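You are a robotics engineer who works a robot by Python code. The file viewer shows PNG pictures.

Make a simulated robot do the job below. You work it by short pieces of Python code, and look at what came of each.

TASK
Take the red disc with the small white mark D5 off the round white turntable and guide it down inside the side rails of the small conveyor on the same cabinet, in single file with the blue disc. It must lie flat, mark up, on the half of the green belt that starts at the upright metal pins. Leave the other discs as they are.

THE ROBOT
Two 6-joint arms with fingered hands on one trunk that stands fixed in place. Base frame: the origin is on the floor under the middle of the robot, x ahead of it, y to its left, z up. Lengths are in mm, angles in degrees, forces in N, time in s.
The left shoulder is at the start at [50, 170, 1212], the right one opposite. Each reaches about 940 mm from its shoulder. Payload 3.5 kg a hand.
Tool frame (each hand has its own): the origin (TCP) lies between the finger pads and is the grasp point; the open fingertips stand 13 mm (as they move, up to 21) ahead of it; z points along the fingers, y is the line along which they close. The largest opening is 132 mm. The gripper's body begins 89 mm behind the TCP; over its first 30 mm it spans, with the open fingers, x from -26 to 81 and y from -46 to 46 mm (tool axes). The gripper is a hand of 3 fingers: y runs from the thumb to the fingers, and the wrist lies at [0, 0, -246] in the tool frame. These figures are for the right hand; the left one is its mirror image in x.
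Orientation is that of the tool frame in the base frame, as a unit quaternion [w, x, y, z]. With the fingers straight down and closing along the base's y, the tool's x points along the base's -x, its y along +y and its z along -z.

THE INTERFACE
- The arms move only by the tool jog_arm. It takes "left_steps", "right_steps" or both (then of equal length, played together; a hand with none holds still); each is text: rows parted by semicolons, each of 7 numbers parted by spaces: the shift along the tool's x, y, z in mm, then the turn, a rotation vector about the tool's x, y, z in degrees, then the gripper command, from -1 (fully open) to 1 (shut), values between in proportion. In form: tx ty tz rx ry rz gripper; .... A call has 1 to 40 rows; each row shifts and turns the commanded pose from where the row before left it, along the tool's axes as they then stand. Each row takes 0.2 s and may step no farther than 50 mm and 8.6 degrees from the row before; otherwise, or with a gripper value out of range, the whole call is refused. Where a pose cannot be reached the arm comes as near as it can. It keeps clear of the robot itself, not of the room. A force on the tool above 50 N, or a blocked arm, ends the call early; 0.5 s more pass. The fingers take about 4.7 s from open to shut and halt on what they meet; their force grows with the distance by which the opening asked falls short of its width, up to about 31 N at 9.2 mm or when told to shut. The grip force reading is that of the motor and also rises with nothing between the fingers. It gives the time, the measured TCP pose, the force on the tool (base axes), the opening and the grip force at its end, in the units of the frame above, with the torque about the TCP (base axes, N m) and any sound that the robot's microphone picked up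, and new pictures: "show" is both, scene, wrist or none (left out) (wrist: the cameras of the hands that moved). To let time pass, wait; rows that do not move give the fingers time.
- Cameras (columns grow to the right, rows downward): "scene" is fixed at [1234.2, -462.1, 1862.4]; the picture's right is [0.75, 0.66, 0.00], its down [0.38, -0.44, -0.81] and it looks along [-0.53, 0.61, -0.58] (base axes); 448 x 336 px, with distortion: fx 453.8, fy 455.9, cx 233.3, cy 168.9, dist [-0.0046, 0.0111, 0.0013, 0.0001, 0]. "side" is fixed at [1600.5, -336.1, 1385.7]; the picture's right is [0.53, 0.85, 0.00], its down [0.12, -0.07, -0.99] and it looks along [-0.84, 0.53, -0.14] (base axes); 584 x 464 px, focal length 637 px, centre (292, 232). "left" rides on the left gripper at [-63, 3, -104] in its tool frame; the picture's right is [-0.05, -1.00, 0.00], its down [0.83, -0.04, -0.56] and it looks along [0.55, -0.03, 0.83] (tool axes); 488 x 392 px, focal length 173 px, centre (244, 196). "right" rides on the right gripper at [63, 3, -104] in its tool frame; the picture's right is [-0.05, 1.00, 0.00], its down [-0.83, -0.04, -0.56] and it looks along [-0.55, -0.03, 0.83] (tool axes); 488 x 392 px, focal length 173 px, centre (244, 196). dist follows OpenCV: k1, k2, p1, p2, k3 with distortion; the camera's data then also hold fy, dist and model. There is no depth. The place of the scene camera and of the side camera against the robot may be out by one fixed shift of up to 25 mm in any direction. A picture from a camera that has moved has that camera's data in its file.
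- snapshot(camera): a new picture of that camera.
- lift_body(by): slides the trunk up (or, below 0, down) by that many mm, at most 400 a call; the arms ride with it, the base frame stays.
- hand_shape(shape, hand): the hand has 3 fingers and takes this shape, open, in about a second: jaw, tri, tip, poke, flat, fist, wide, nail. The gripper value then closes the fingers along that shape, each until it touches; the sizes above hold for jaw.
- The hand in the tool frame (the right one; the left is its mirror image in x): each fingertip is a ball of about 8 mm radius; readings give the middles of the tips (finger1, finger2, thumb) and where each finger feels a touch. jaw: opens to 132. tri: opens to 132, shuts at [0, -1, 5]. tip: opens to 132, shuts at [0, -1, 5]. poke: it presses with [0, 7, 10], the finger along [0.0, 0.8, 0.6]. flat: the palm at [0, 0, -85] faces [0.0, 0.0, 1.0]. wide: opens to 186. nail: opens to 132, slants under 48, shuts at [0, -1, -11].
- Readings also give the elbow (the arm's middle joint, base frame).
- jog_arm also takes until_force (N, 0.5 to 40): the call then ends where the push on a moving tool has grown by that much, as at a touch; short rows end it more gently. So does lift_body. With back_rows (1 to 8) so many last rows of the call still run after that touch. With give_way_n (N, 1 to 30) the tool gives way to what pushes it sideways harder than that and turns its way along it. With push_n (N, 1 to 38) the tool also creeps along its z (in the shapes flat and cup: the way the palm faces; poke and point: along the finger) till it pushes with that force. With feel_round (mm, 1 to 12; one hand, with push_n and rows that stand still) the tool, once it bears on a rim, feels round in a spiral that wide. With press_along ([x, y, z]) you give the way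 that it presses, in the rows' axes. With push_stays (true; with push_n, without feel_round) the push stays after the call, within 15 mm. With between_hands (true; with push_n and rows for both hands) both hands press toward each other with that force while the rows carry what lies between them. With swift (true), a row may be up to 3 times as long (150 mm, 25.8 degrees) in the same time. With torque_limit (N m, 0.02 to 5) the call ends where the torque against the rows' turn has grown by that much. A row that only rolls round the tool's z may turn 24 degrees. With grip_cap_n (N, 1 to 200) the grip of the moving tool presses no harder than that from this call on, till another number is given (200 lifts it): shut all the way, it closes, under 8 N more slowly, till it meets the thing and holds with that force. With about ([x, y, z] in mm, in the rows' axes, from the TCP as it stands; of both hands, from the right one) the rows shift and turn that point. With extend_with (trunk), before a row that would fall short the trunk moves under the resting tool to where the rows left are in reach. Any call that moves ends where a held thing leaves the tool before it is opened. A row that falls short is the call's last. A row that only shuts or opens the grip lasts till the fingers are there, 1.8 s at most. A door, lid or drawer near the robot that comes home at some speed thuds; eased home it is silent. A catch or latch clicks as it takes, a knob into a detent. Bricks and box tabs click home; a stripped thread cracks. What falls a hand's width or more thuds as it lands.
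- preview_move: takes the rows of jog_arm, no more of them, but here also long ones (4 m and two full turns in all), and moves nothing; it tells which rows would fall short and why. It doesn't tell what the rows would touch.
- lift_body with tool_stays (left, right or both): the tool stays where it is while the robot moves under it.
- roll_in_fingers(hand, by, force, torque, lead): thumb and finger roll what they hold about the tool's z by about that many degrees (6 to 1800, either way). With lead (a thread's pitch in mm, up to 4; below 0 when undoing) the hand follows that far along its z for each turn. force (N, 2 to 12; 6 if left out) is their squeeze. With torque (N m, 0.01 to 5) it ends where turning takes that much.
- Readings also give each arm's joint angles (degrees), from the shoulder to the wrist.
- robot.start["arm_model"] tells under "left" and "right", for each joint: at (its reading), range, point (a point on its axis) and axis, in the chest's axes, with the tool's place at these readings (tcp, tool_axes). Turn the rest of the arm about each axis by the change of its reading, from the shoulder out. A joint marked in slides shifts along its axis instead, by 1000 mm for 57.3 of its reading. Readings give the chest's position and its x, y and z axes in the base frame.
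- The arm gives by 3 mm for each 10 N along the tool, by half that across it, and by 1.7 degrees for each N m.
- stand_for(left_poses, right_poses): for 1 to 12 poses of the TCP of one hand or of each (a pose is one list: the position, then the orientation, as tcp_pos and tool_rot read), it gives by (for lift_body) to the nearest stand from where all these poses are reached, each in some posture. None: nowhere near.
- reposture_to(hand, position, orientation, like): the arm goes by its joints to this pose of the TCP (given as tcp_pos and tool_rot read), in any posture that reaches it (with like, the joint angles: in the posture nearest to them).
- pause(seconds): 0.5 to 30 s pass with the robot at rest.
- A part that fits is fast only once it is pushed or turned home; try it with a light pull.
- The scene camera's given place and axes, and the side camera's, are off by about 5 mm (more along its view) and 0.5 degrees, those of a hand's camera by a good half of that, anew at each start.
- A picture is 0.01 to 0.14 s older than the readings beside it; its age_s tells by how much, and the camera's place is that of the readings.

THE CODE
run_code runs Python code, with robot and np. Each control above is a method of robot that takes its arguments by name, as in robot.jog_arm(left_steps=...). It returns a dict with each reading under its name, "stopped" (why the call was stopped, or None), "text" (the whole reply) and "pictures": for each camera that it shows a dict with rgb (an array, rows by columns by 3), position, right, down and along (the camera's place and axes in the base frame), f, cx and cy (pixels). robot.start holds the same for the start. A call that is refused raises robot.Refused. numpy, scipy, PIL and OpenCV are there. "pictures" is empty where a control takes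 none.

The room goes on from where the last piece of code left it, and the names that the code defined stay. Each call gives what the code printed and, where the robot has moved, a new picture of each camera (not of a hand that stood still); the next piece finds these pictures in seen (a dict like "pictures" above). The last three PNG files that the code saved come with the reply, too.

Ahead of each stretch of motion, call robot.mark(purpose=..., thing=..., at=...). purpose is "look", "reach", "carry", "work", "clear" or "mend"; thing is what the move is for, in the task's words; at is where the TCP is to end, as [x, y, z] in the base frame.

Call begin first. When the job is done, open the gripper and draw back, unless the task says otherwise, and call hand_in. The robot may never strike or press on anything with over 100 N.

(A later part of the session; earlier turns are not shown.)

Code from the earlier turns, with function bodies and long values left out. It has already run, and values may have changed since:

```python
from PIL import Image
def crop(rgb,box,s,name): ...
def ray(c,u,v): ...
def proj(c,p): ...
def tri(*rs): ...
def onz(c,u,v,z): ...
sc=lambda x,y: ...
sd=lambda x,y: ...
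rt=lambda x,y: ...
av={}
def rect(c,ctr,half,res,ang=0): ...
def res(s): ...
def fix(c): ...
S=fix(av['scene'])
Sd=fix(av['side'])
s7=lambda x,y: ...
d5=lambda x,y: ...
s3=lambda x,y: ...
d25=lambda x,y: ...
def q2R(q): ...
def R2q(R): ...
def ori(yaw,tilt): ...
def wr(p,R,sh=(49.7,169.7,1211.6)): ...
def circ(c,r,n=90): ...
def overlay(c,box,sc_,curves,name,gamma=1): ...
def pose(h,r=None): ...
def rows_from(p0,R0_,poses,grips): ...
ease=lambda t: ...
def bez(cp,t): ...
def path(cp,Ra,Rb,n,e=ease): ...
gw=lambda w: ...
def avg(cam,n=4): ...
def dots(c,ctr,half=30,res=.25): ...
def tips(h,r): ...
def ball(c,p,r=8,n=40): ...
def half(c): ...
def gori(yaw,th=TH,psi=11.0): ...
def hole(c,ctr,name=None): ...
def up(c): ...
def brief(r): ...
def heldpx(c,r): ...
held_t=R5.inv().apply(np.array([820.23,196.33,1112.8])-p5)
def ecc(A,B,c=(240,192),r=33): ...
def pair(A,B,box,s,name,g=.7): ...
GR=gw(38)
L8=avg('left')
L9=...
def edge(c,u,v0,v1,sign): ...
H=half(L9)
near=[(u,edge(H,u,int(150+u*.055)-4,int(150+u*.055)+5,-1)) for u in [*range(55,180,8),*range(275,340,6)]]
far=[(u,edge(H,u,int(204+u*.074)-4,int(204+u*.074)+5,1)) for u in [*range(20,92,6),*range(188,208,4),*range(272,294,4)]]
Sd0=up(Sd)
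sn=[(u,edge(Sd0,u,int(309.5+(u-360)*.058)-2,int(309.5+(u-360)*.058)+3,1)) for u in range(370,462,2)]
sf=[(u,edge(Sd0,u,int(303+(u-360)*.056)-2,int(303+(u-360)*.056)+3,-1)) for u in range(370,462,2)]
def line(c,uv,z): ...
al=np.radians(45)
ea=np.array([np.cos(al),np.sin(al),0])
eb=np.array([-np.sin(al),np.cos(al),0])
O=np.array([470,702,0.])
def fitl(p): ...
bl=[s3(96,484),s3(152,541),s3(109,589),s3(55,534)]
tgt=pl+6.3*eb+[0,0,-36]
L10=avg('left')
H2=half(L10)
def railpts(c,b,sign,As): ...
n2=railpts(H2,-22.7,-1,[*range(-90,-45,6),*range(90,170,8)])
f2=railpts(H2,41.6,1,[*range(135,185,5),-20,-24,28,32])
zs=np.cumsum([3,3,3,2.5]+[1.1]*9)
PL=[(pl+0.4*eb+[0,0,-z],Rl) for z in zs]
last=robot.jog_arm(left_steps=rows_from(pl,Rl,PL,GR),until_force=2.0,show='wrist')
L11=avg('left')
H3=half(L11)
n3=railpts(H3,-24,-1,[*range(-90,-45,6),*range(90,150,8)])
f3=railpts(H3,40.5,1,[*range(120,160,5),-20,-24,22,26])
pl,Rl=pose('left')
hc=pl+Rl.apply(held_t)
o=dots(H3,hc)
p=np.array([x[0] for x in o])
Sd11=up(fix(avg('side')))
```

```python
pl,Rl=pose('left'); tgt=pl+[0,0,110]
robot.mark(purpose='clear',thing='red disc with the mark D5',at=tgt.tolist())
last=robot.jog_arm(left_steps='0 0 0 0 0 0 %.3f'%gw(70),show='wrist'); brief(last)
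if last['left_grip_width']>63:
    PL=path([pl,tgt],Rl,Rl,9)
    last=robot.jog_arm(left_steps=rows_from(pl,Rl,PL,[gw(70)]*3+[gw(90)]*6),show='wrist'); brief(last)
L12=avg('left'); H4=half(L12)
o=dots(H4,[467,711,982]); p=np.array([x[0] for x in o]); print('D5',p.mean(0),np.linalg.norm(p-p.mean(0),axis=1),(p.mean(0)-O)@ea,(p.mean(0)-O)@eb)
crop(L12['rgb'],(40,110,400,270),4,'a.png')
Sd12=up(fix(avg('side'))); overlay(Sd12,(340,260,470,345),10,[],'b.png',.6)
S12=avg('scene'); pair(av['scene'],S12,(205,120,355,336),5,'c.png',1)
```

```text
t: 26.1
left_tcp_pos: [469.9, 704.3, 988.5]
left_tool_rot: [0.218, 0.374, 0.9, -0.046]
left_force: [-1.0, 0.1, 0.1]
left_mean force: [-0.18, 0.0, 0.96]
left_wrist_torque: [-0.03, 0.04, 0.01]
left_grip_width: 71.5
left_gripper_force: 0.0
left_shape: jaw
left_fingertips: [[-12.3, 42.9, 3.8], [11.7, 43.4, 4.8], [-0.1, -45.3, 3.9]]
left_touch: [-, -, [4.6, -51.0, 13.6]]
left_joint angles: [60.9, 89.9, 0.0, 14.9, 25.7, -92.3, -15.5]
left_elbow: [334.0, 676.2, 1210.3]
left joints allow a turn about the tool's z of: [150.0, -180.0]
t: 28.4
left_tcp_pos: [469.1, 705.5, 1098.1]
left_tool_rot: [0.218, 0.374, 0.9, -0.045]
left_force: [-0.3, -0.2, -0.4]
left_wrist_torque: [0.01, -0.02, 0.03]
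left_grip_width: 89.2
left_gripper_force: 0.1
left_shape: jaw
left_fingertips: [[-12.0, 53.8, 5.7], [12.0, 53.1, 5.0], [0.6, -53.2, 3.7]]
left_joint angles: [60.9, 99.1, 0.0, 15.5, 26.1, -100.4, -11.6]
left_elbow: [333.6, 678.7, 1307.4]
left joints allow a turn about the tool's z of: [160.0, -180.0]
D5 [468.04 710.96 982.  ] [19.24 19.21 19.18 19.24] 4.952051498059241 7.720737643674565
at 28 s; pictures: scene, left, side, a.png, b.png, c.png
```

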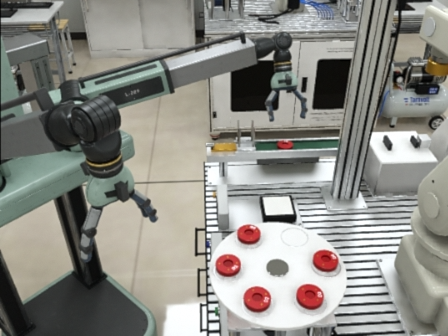

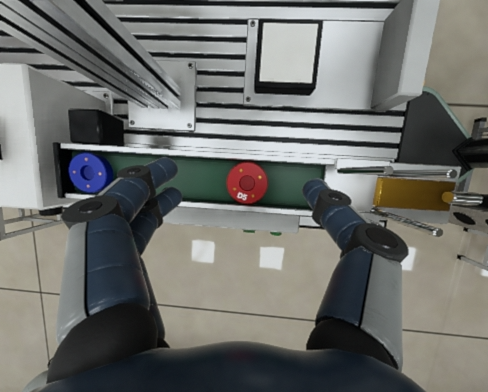

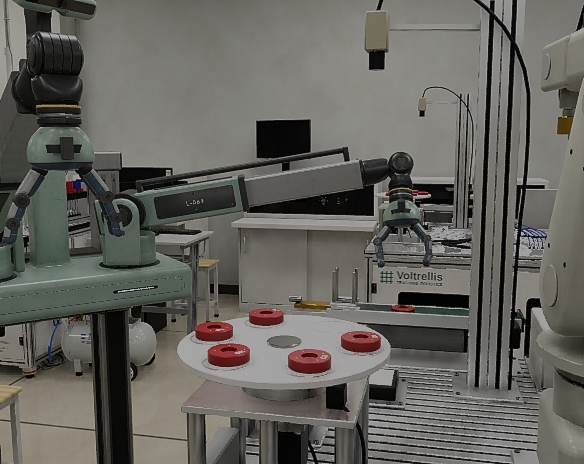

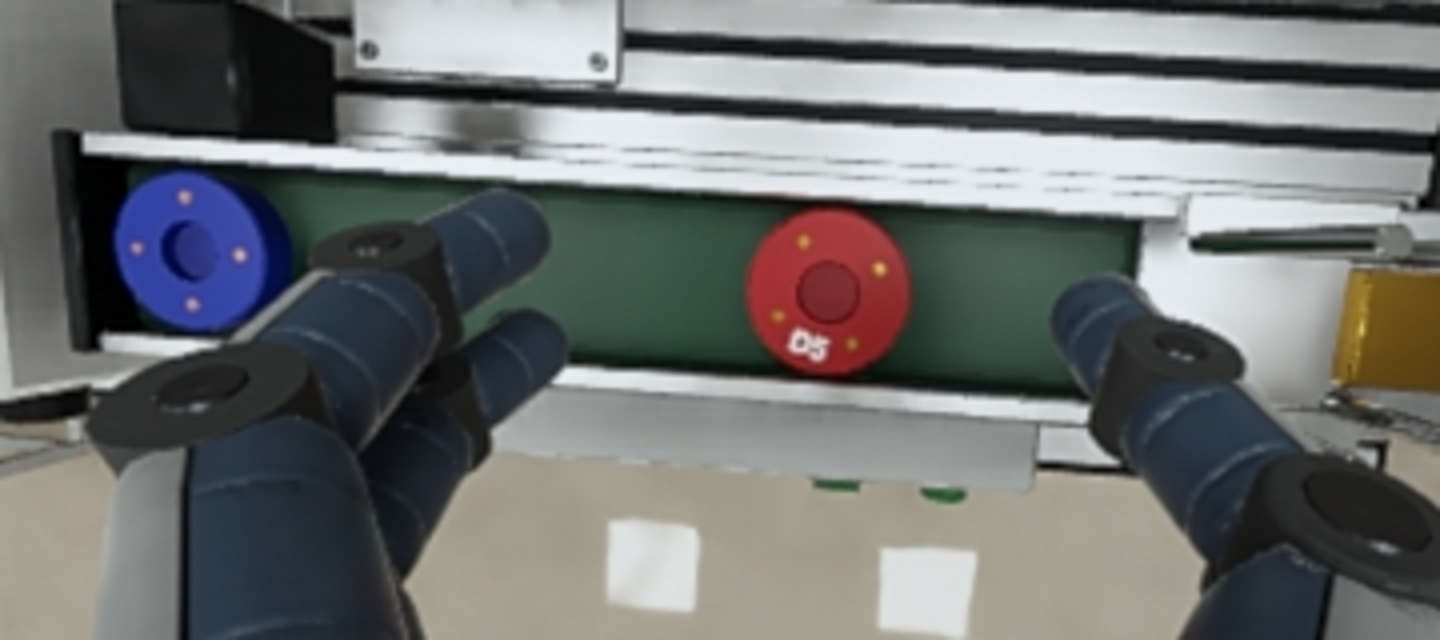

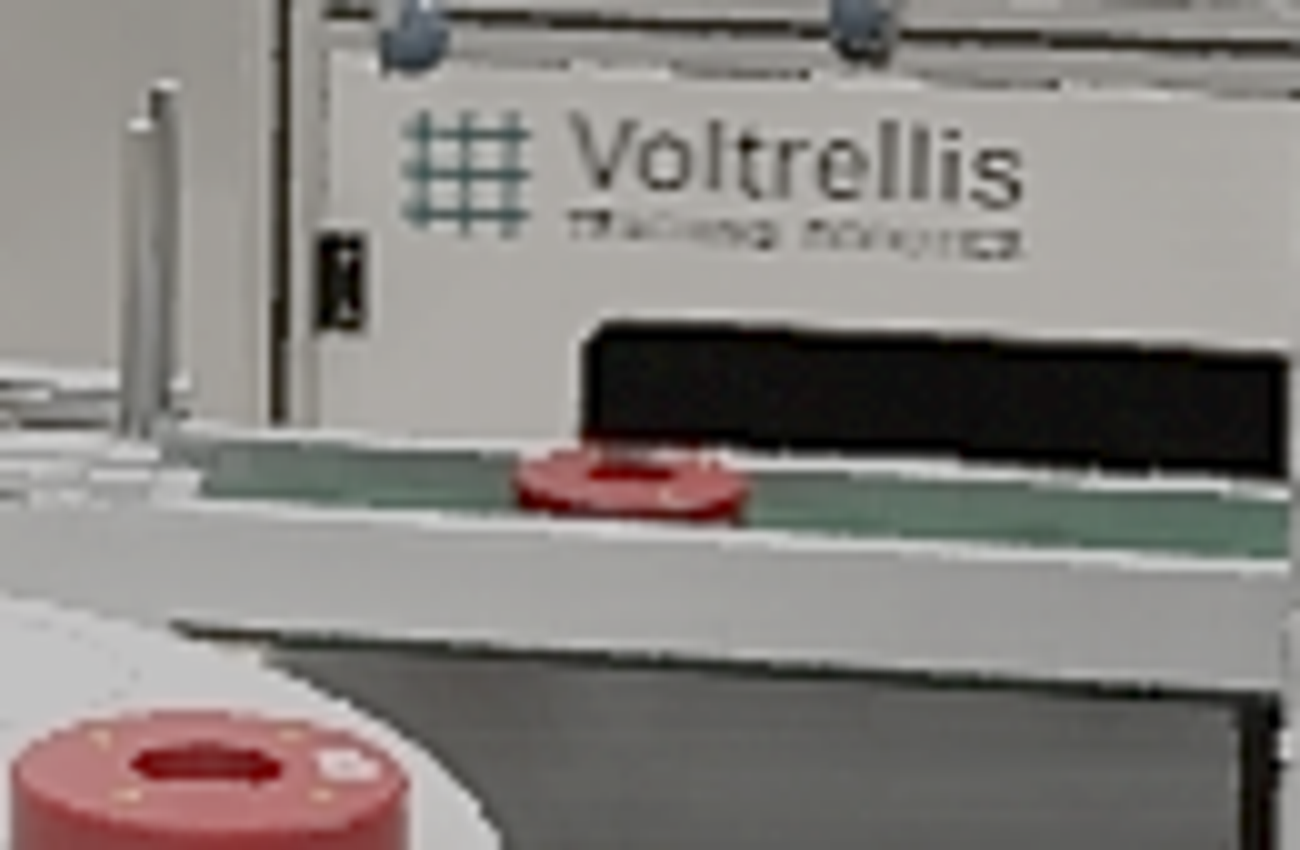

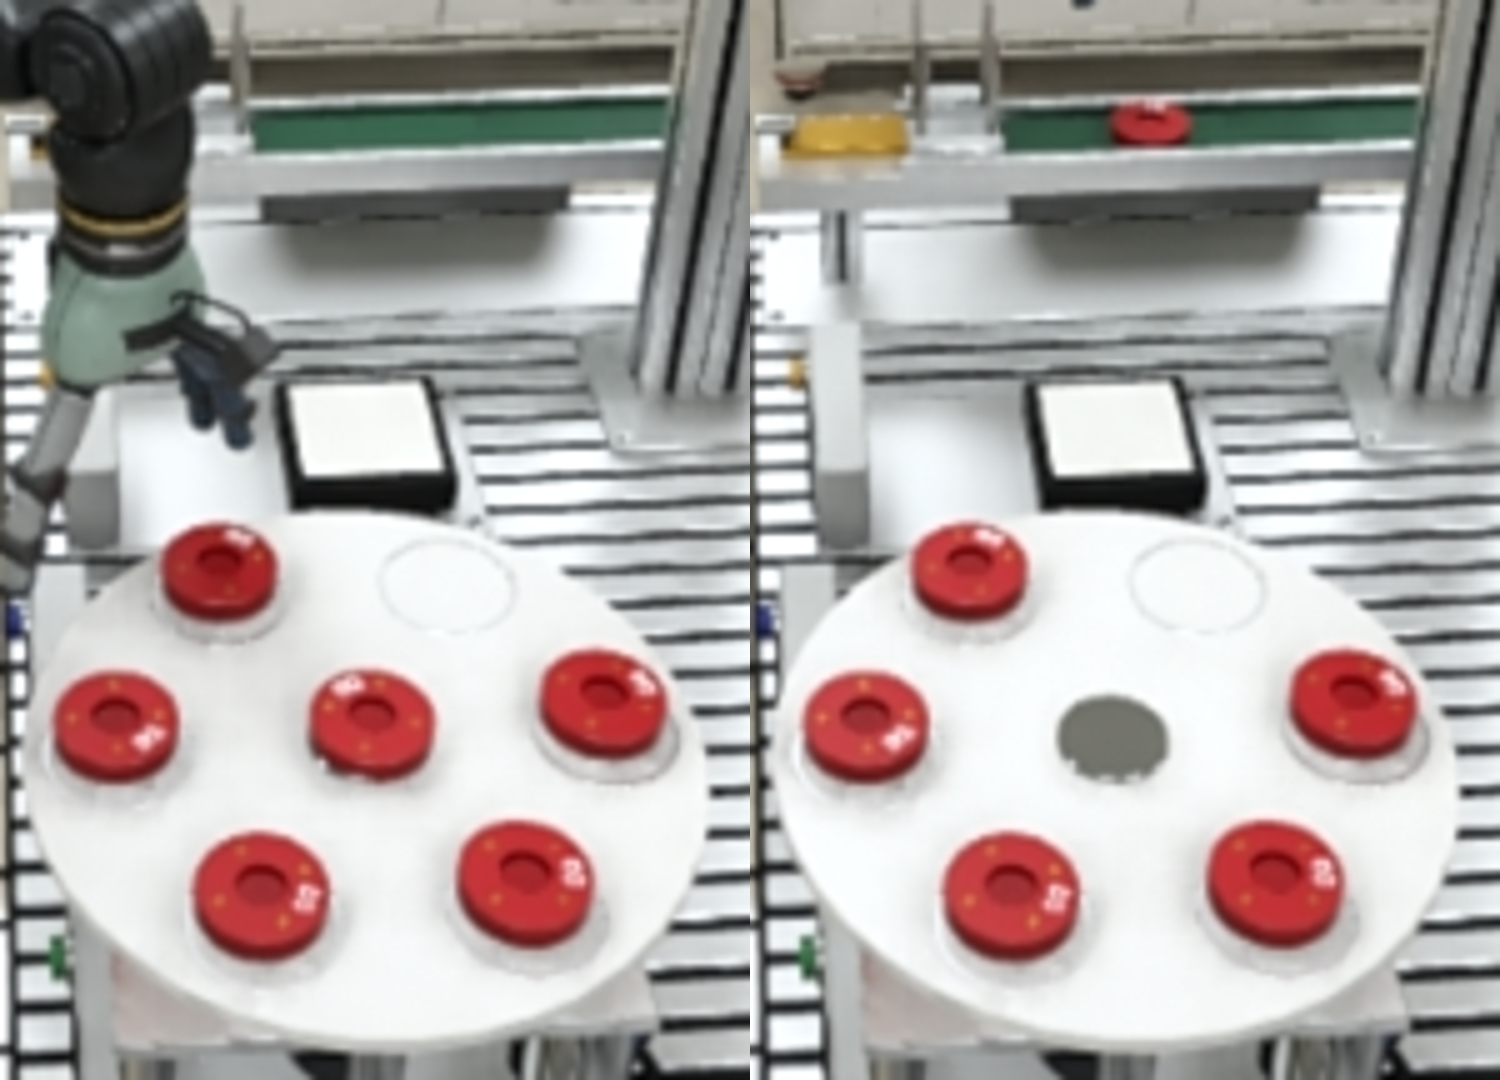

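Request:
hand_in()

```text
Handed in.
```

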